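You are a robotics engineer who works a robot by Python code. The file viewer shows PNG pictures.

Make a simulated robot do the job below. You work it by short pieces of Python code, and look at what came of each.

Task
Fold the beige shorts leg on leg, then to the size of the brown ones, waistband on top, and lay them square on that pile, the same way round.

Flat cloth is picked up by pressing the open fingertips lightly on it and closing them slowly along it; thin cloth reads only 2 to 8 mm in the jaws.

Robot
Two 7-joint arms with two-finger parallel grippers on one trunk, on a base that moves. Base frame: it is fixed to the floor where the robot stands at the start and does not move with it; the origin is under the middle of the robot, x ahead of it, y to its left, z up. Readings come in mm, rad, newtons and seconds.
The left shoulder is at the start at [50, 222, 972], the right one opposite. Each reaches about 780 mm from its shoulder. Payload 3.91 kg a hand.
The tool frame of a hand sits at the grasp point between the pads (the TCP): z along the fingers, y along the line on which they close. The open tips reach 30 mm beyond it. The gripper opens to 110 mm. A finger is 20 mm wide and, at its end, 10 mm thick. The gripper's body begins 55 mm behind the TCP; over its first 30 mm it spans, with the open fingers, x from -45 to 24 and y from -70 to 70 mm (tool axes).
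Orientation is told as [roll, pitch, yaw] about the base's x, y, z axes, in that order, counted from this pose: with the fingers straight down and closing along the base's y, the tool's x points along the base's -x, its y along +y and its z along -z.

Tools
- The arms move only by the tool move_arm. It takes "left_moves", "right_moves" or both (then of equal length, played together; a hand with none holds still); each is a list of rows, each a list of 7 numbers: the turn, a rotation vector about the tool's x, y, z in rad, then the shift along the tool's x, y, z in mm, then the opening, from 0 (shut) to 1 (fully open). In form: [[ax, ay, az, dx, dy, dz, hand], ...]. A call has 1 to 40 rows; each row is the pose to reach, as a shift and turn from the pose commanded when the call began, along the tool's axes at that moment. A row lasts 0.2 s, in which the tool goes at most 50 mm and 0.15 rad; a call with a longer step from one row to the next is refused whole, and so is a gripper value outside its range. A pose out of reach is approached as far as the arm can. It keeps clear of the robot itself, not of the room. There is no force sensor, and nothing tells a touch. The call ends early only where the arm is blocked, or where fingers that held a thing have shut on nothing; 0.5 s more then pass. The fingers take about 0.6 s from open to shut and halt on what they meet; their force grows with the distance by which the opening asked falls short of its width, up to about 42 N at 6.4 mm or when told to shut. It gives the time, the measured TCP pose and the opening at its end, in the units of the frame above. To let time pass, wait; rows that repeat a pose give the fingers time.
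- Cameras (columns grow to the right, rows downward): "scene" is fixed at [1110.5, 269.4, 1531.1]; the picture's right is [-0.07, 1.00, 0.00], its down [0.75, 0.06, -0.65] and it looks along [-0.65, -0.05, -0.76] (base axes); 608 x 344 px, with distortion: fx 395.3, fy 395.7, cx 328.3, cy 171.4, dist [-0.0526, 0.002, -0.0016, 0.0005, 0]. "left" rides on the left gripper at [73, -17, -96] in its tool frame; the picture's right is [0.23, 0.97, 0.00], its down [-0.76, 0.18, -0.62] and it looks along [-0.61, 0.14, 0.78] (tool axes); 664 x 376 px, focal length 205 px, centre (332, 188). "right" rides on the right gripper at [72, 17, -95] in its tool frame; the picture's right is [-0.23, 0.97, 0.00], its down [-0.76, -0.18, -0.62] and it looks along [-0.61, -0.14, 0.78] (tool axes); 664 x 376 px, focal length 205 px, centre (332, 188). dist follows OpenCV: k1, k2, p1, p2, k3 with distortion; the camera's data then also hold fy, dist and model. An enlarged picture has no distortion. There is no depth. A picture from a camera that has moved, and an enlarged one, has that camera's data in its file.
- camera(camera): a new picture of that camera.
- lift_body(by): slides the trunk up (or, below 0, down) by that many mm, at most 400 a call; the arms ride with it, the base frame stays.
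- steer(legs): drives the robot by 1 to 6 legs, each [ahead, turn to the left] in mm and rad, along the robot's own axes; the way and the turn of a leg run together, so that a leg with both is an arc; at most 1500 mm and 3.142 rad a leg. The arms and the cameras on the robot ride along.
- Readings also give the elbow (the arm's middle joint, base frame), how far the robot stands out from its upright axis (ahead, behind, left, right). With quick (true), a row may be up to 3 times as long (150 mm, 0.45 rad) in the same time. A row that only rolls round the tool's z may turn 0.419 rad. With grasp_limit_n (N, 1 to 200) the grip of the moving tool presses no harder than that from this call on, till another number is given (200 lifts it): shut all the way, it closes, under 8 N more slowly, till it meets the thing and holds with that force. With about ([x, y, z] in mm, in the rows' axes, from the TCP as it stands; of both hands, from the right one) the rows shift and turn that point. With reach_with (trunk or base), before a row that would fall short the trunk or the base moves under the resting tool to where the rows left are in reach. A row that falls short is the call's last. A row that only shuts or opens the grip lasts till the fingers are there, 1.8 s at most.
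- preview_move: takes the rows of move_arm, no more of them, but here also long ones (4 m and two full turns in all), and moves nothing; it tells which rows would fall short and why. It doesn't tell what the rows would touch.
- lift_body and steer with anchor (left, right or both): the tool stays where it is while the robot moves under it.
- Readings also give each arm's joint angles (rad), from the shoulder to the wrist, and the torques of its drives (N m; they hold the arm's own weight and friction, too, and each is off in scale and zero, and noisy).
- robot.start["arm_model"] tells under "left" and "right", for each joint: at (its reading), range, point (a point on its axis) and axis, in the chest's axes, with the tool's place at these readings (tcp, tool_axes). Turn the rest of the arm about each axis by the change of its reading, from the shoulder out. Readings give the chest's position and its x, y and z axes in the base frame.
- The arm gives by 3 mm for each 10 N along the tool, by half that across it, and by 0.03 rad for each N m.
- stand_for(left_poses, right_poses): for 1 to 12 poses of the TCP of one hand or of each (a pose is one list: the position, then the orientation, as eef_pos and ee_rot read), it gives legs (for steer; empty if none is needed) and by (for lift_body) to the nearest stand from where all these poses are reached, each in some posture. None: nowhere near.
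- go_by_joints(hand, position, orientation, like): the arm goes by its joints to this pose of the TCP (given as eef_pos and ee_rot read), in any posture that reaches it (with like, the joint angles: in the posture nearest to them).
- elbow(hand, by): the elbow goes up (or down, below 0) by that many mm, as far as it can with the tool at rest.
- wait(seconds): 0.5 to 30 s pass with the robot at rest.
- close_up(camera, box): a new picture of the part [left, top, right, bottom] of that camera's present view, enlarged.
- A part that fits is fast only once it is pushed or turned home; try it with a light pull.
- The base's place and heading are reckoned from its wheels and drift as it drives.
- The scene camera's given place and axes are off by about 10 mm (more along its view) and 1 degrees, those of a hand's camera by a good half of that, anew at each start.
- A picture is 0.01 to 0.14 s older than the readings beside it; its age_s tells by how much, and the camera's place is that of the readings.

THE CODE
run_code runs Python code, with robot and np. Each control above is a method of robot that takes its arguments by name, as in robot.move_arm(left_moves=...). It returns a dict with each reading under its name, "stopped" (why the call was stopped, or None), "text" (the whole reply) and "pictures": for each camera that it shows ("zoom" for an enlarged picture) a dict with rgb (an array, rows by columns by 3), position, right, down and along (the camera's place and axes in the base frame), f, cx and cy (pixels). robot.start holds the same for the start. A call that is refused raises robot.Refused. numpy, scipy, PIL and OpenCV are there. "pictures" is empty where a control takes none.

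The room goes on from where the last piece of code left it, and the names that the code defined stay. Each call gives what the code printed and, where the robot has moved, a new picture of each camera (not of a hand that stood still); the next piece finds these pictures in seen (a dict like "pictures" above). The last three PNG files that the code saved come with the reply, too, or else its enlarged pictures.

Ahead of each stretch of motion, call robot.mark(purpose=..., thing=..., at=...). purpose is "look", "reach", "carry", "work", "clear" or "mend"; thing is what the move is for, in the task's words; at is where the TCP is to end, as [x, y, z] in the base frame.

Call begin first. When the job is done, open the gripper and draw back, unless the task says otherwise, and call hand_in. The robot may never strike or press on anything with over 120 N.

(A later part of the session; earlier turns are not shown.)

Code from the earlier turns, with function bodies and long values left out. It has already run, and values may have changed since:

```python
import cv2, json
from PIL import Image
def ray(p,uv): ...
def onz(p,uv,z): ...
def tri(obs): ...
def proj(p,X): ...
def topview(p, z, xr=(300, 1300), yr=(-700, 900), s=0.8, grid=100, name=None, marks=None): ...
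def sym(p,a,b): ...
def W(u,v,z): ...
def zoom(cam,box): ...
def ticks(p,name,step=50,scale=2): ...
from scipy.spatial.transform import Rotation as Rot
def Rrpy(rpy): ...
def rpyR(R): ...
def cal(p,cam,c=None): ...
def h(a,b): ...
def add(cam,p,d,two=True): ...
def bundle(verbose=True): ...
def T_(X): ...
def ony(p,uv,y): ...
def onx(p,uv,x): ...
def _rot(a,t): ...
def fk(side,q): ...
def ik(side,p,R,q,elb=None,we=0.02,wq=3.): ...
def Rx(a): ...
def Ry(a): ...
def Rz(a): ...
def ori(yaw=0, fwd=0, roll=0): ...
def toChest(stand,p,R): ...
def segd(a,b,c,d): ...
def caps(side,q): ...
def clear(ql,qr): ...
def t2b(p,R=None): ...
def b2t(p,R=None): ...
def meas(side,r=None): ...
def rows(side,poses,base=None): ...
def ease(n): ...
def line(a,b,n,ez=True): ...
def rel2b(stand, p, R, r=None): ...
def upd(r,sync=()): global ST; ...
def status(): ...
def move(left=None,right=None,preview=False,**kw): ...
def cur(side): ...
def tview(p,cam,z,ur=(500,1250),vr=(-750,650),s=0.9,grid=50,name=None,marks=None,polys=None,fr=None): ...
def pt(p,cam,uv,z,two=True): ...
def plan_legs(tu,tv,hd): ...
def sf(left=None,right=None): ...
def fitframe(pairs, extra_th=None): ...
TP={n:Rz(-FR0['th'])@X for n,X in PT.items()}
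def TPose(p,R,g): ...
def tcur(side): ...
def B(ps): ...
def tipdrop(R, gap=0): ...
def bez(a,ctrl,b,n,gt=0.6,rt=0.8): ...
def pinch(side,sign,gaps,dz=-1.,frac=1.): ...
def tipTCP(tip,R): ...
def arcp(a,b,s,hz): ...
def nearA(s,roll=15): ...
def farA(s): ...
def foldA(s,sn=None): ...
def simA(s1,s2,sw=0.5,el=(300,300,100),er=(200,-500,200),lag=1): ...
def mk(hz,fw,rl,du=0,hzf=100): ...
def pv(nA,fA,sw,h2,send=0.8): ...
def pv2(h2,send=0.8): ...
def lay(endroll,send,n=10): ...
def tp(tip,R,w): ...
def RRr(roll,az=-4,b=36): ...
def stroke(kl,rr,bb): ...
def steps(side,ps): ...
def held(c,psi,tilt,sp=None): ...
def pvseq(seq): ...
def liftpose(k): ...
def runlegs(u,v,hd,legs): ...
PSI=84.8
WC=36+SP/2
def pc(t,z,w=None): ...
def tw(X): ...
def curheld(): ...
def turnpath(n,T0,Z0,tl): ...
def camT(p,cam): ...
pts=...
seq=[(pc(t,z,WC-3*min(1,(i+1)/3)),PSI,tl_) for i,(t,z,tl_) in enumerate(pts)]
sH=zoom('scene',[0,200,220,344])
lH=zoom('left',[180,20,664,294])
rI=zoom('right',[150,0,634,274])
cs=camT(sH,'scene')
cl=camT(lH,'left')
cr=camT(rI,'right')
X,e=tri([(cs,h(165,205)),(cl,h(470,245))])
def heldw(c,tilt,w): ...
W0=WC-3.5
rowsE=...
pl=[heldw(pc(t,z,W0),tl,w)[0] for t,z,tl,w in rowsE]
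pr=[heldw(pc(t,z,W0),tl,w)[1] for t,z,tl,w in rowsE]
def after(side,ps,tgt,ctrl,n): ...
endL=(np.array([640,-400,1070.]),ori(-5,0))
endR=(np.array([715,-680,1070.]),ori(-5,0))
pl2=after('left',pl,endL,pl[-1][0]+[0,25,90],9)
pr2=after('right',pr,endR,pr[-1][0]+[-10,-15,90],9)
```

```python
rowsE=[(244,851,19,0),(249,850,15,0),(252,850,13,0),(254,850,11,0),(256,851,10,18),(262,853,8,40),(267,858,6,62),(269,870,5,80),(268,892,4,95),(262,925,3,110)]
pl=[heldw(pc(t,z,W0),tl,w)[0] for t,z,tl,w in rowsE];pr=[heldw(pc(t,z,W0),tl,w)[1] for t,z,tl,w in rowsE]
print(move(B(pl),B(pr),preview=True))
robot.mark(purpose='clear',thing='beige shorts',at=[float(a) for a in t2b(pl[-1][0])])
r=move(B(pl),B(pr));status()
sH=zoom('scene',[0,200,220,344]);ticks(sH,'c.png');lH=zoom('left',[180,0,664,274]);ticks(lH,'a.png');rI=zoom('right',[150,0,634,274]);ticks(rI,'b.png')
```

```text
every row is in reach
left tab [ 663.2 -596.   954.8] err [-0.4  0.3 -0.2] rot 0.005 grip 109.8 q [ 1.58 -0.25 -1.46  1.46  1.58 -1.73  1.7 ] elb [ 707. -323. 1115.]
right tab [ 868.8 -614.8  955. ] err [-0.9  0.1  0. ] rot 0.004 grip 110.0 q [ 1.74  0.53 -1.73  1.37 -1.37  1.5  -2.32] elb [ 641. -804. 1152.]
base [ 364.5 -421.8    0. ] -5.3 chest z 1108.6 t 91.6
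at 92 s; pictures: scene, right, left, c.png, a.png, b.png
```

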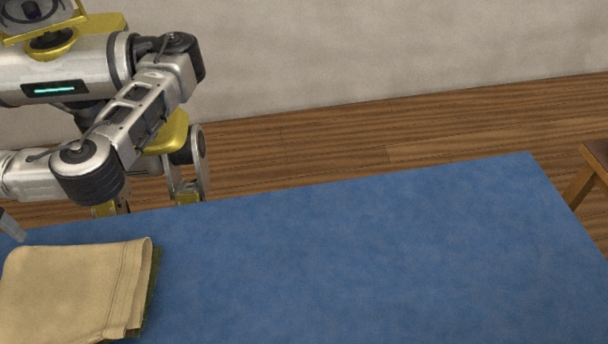

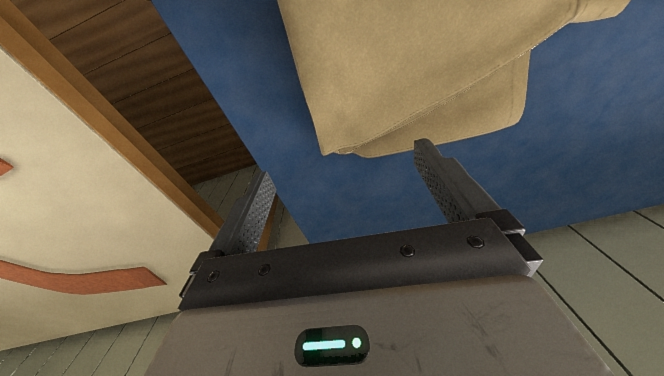

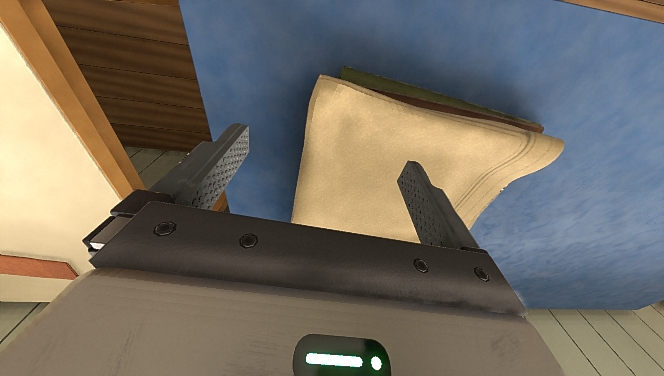

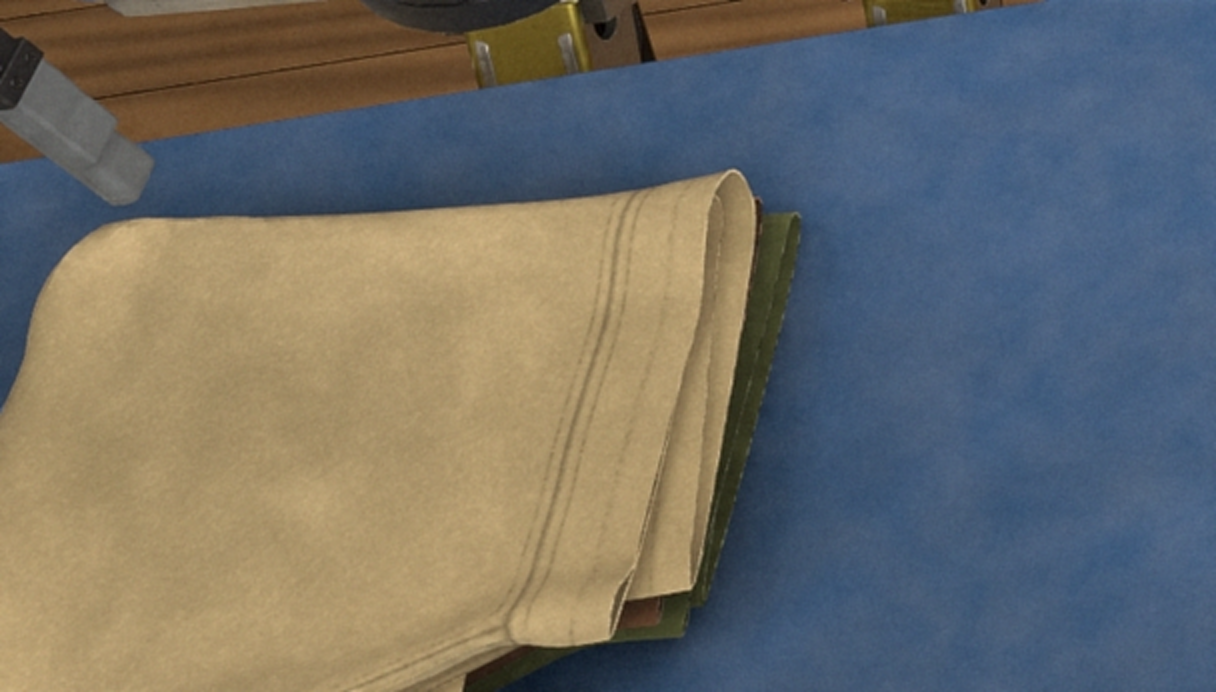

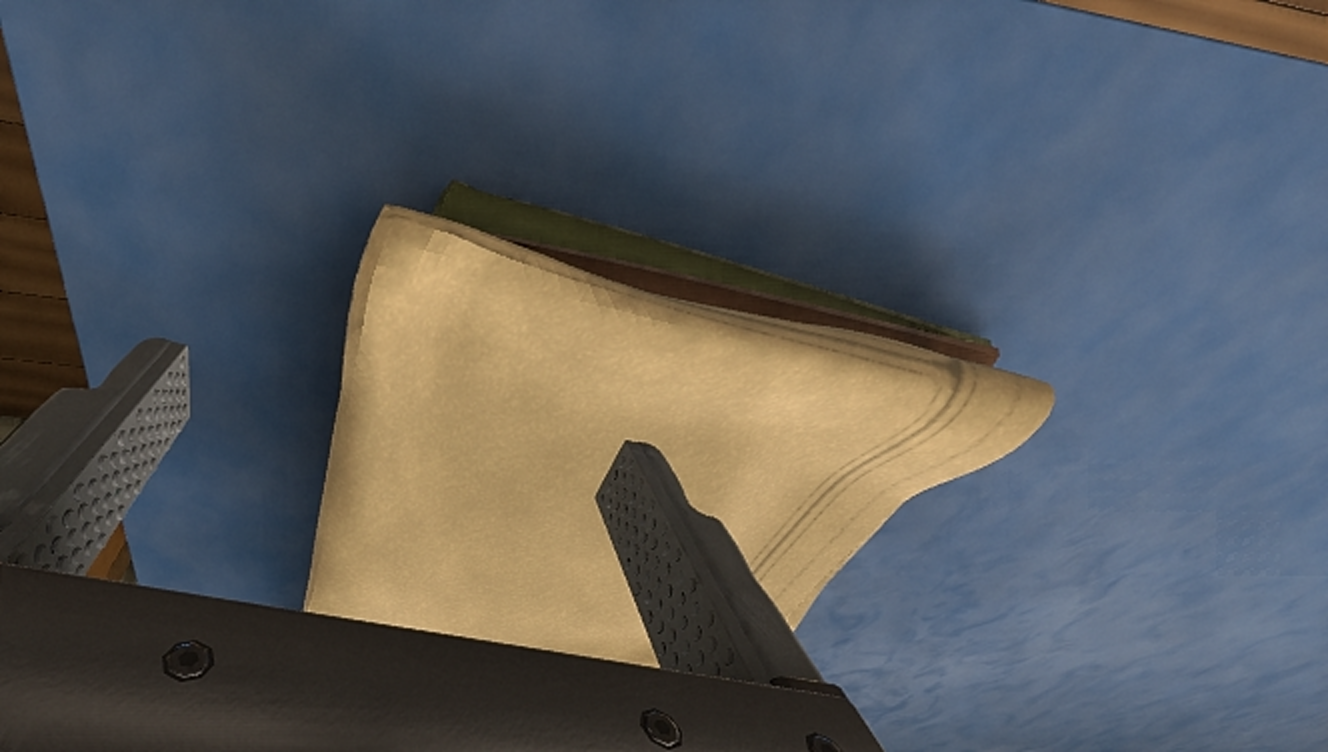

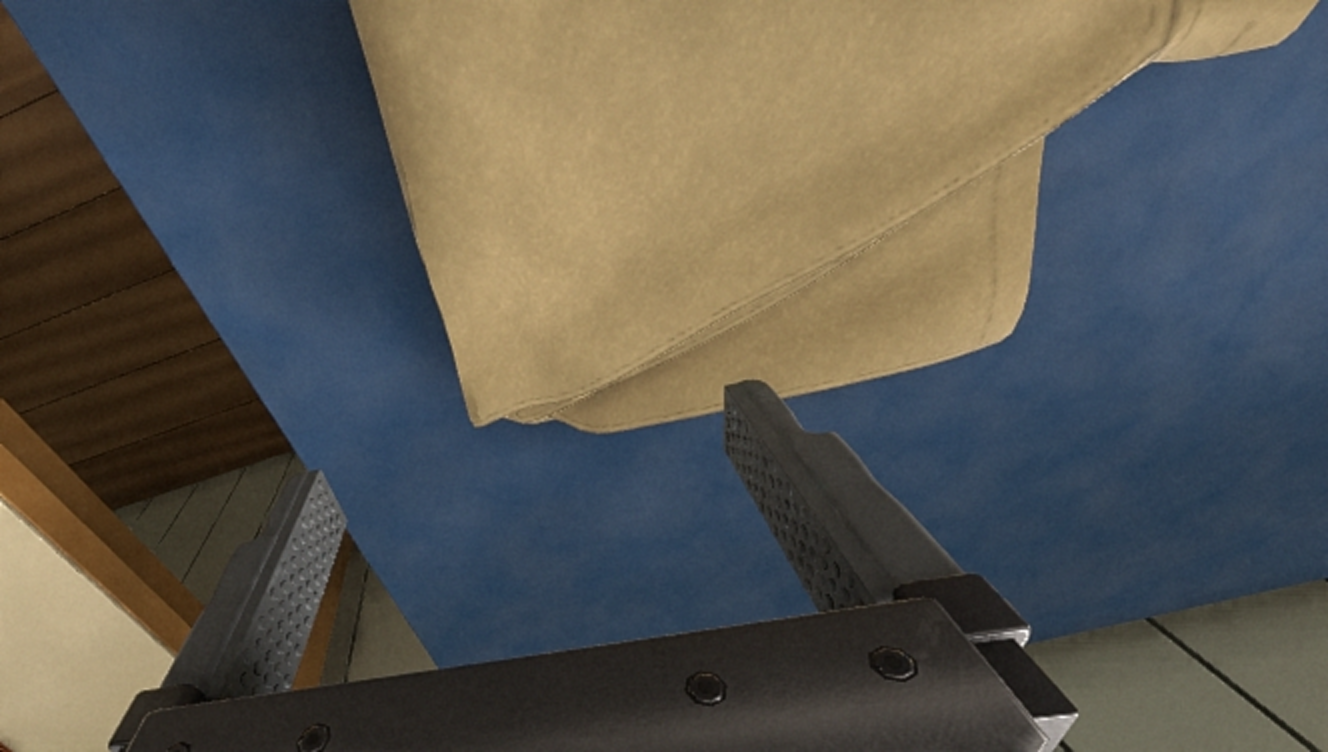

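```python
lA_,rA_,sA_=lH,rI,sH
endL=(np.array([620,-400,1070.]),ori(-5,0),1.);endR=(np.array([690,-660,1070.]),ori(-5,0),1.)
pl=bez(tcur('left'),[tcur('left')[0]+[0,25,80]],endL,9);pr=bez(tcur('right'),[tcur('right')[0]+[-10,-15,80]],endR,9)
print(steps('left',pl),steps('right',pr),move(B(pl),B(pr),preview=True))
robot.mark(purpose='clear',thing='beige shorts',at=[float(a) for a in t2b(endL[0])])
r=move(B(pl),B(pr));status()
lH=zoom('left',[60,0,460,226]);ticks(lH,'a.png');rI=zoom('right',[264,0,664,226]);ticks(rI,'b.png')
brown=[(654,-331),(634,-597),(912,-630),(908,-600),(952,-441),(936,-426),(860,-420),(847,-390),(847,-351)]
a=tview(lH,'left',842,(580,1000),(-700,-270),1.5,polys=[brown]);b=tview(rI,'right',842,(580,1000),(-700,-270),1.5,polys=[brown])
Image.fromarray(np.hstack([a,b])).save('c.png')
```

```text
(np.float64(36.2), np.float64(0.009)) (np.float64(34.7), np.float64(0.009)) every row is in reach
left tab [ 619.9 -399.3 1070. ] err [-0.3  0.6  0. ] rot 0.003 grip 109.8 q [ 1.88  0.4  -1.26  2.17  2.05 -1.74  1.86] elb [ 707. -130. 1201.]
right tab [ 689.3 -660.2 1070.6] err [-0.6 -0.4  0.6] rot 0.004 grip 110.0 q [ 2.05  0.96 -1.58  2.07 -1.14  1.77 -2.  ] elb [ 534. -895. 1194.]
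base [ 364.5 -421.8    0. ] -5.3 chest z 1108.9 t 93.9
at 94 s; pictures: scene, right, left, a.png, b.png, c.png
```

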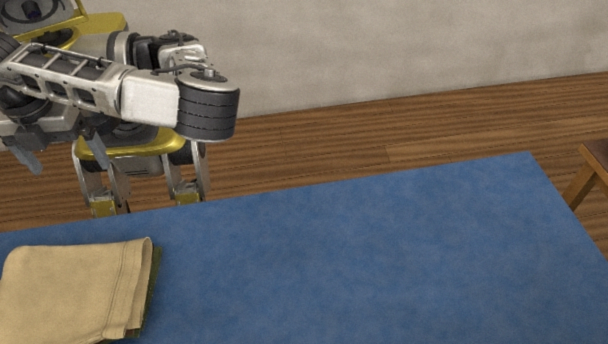

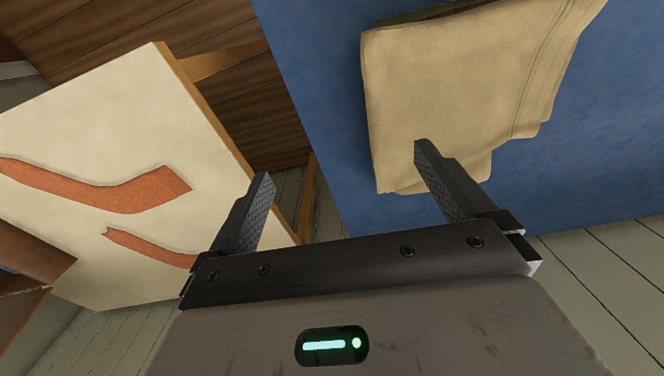

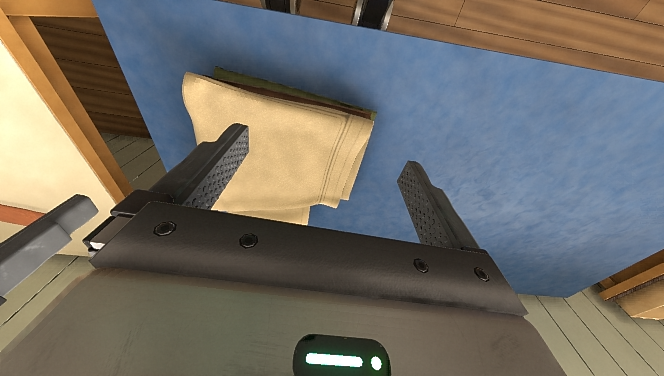

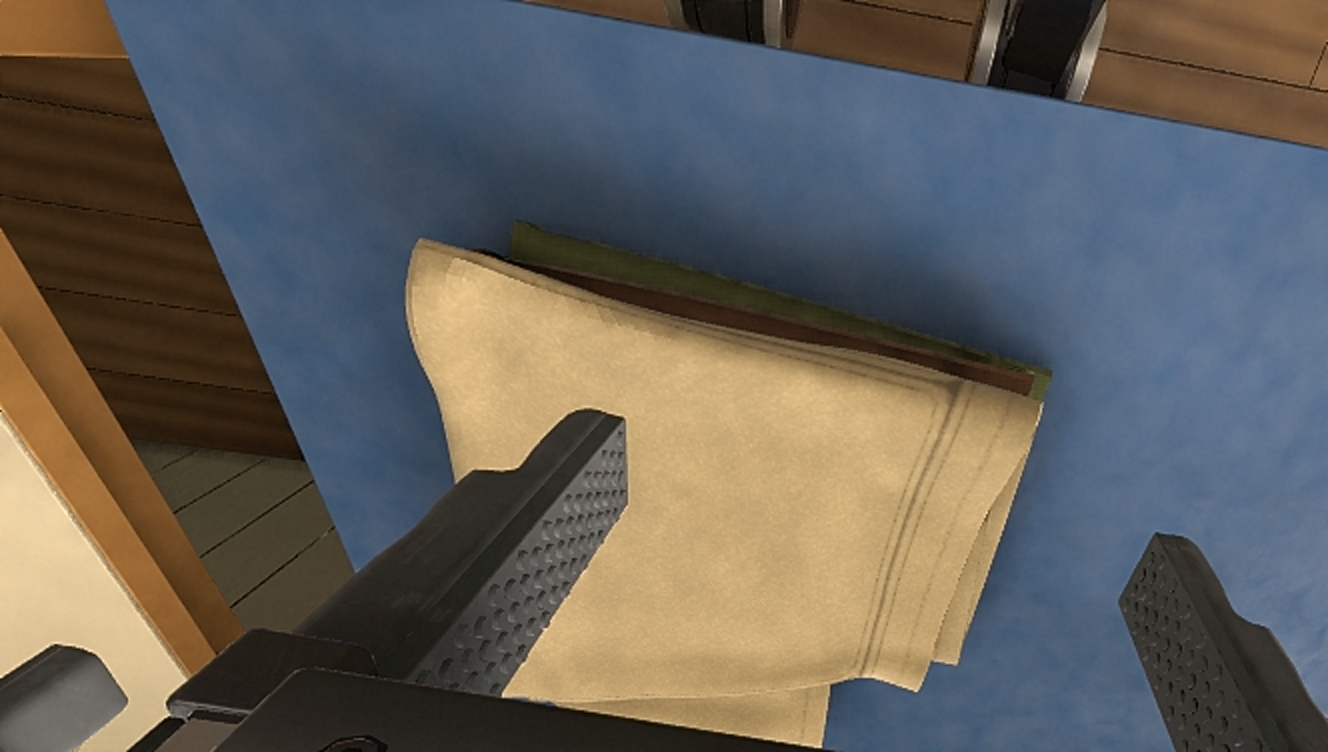

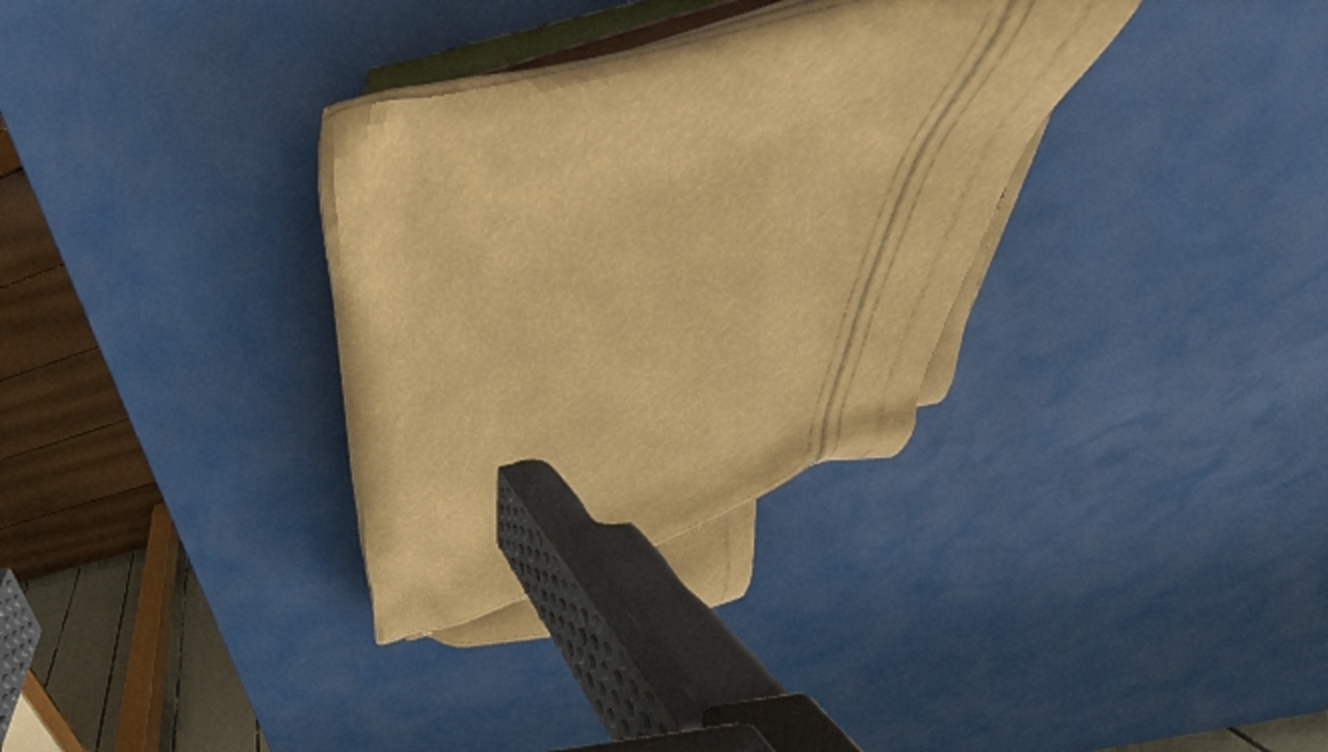

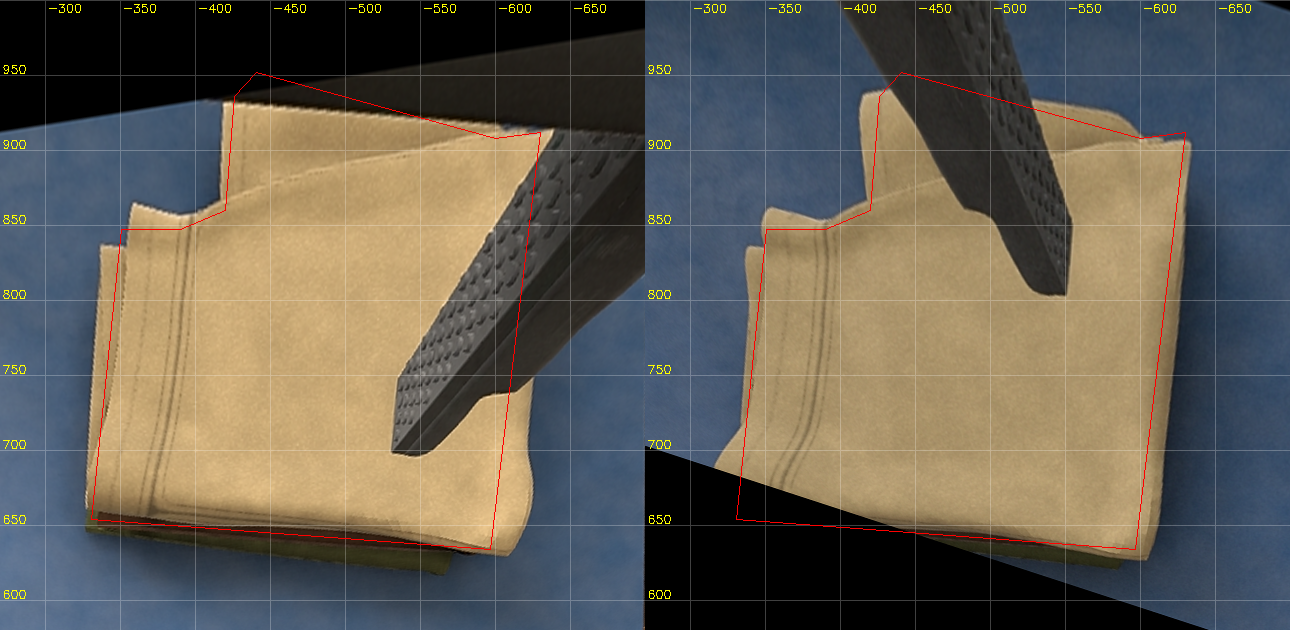

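```python
cl=camT(lH,'left');cr=camT(rI,'right');cs=camT(sA_,'scene');cl0=camT(lA_,'left');cr0=camT(rA_,'right')
for n,ob in dict(near_fold=[(cl,h(420,240)),(cr,h(324,107)),(cl0,h(386,206))],far_fold=[(cr,h(378,644)),(cr0,h(475,426))],far_waist=[(cl,h(920,690)),(cs,h(612,638)),(cr0,h(1277,44))],low_waist=[(cl,h(958,664)),(cs,h(692,590))],near_waist=[(cl,h(1041,402)),(cs,h(738,171))],hem=[(cr,h(744,597)),(cr0,h(1010,337))]).items():
    X,e=tri(ob);print(n,tw(X).round(),e)
print('green corner now',onz(cs,h(797,213),807.4).round(),'before',TP['gWn'].round(),'brown',onz(cs,h(757,198),822.3).round(),TP['bWn'].round())
s2=zoom('scene',[0,200,220,344]);print('change since release',np.abs(cv2.GaussianBlur(s2['rgb'],(7,7),0)[110:].astype(float)-cv2.GaussianBlur(sA_['rgb'],(7,7),0)[110:]).mean())
```

```text
near_fold [275.  -3. 849.] [1.3, 1.3, 0.1]
far_fold [279. 261. 859.] [0.4, 0.4]
far_waist [  8. 205. 846.] [0.5, 0.4, 0.7]
low_waist [-13. 186. 836.] [0.4, 0.4]
near_waist [ -1.   3. 851.] [0.3, 0.3]
hem [ 62. 284. 847.] [0.2, 0.2]
green corner now [ 656. -318.  807.] before [ 656. -318.  807.] brown [ 654. -331.  822.] [ 654. -331.  822.]
change since release 5.042358942908118
at 94 s; pictures: 288_zoom.png
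```

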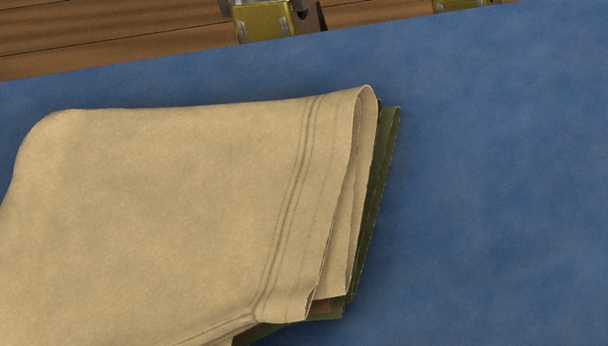

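Request:
hand_in()

```text
Handed in.
```

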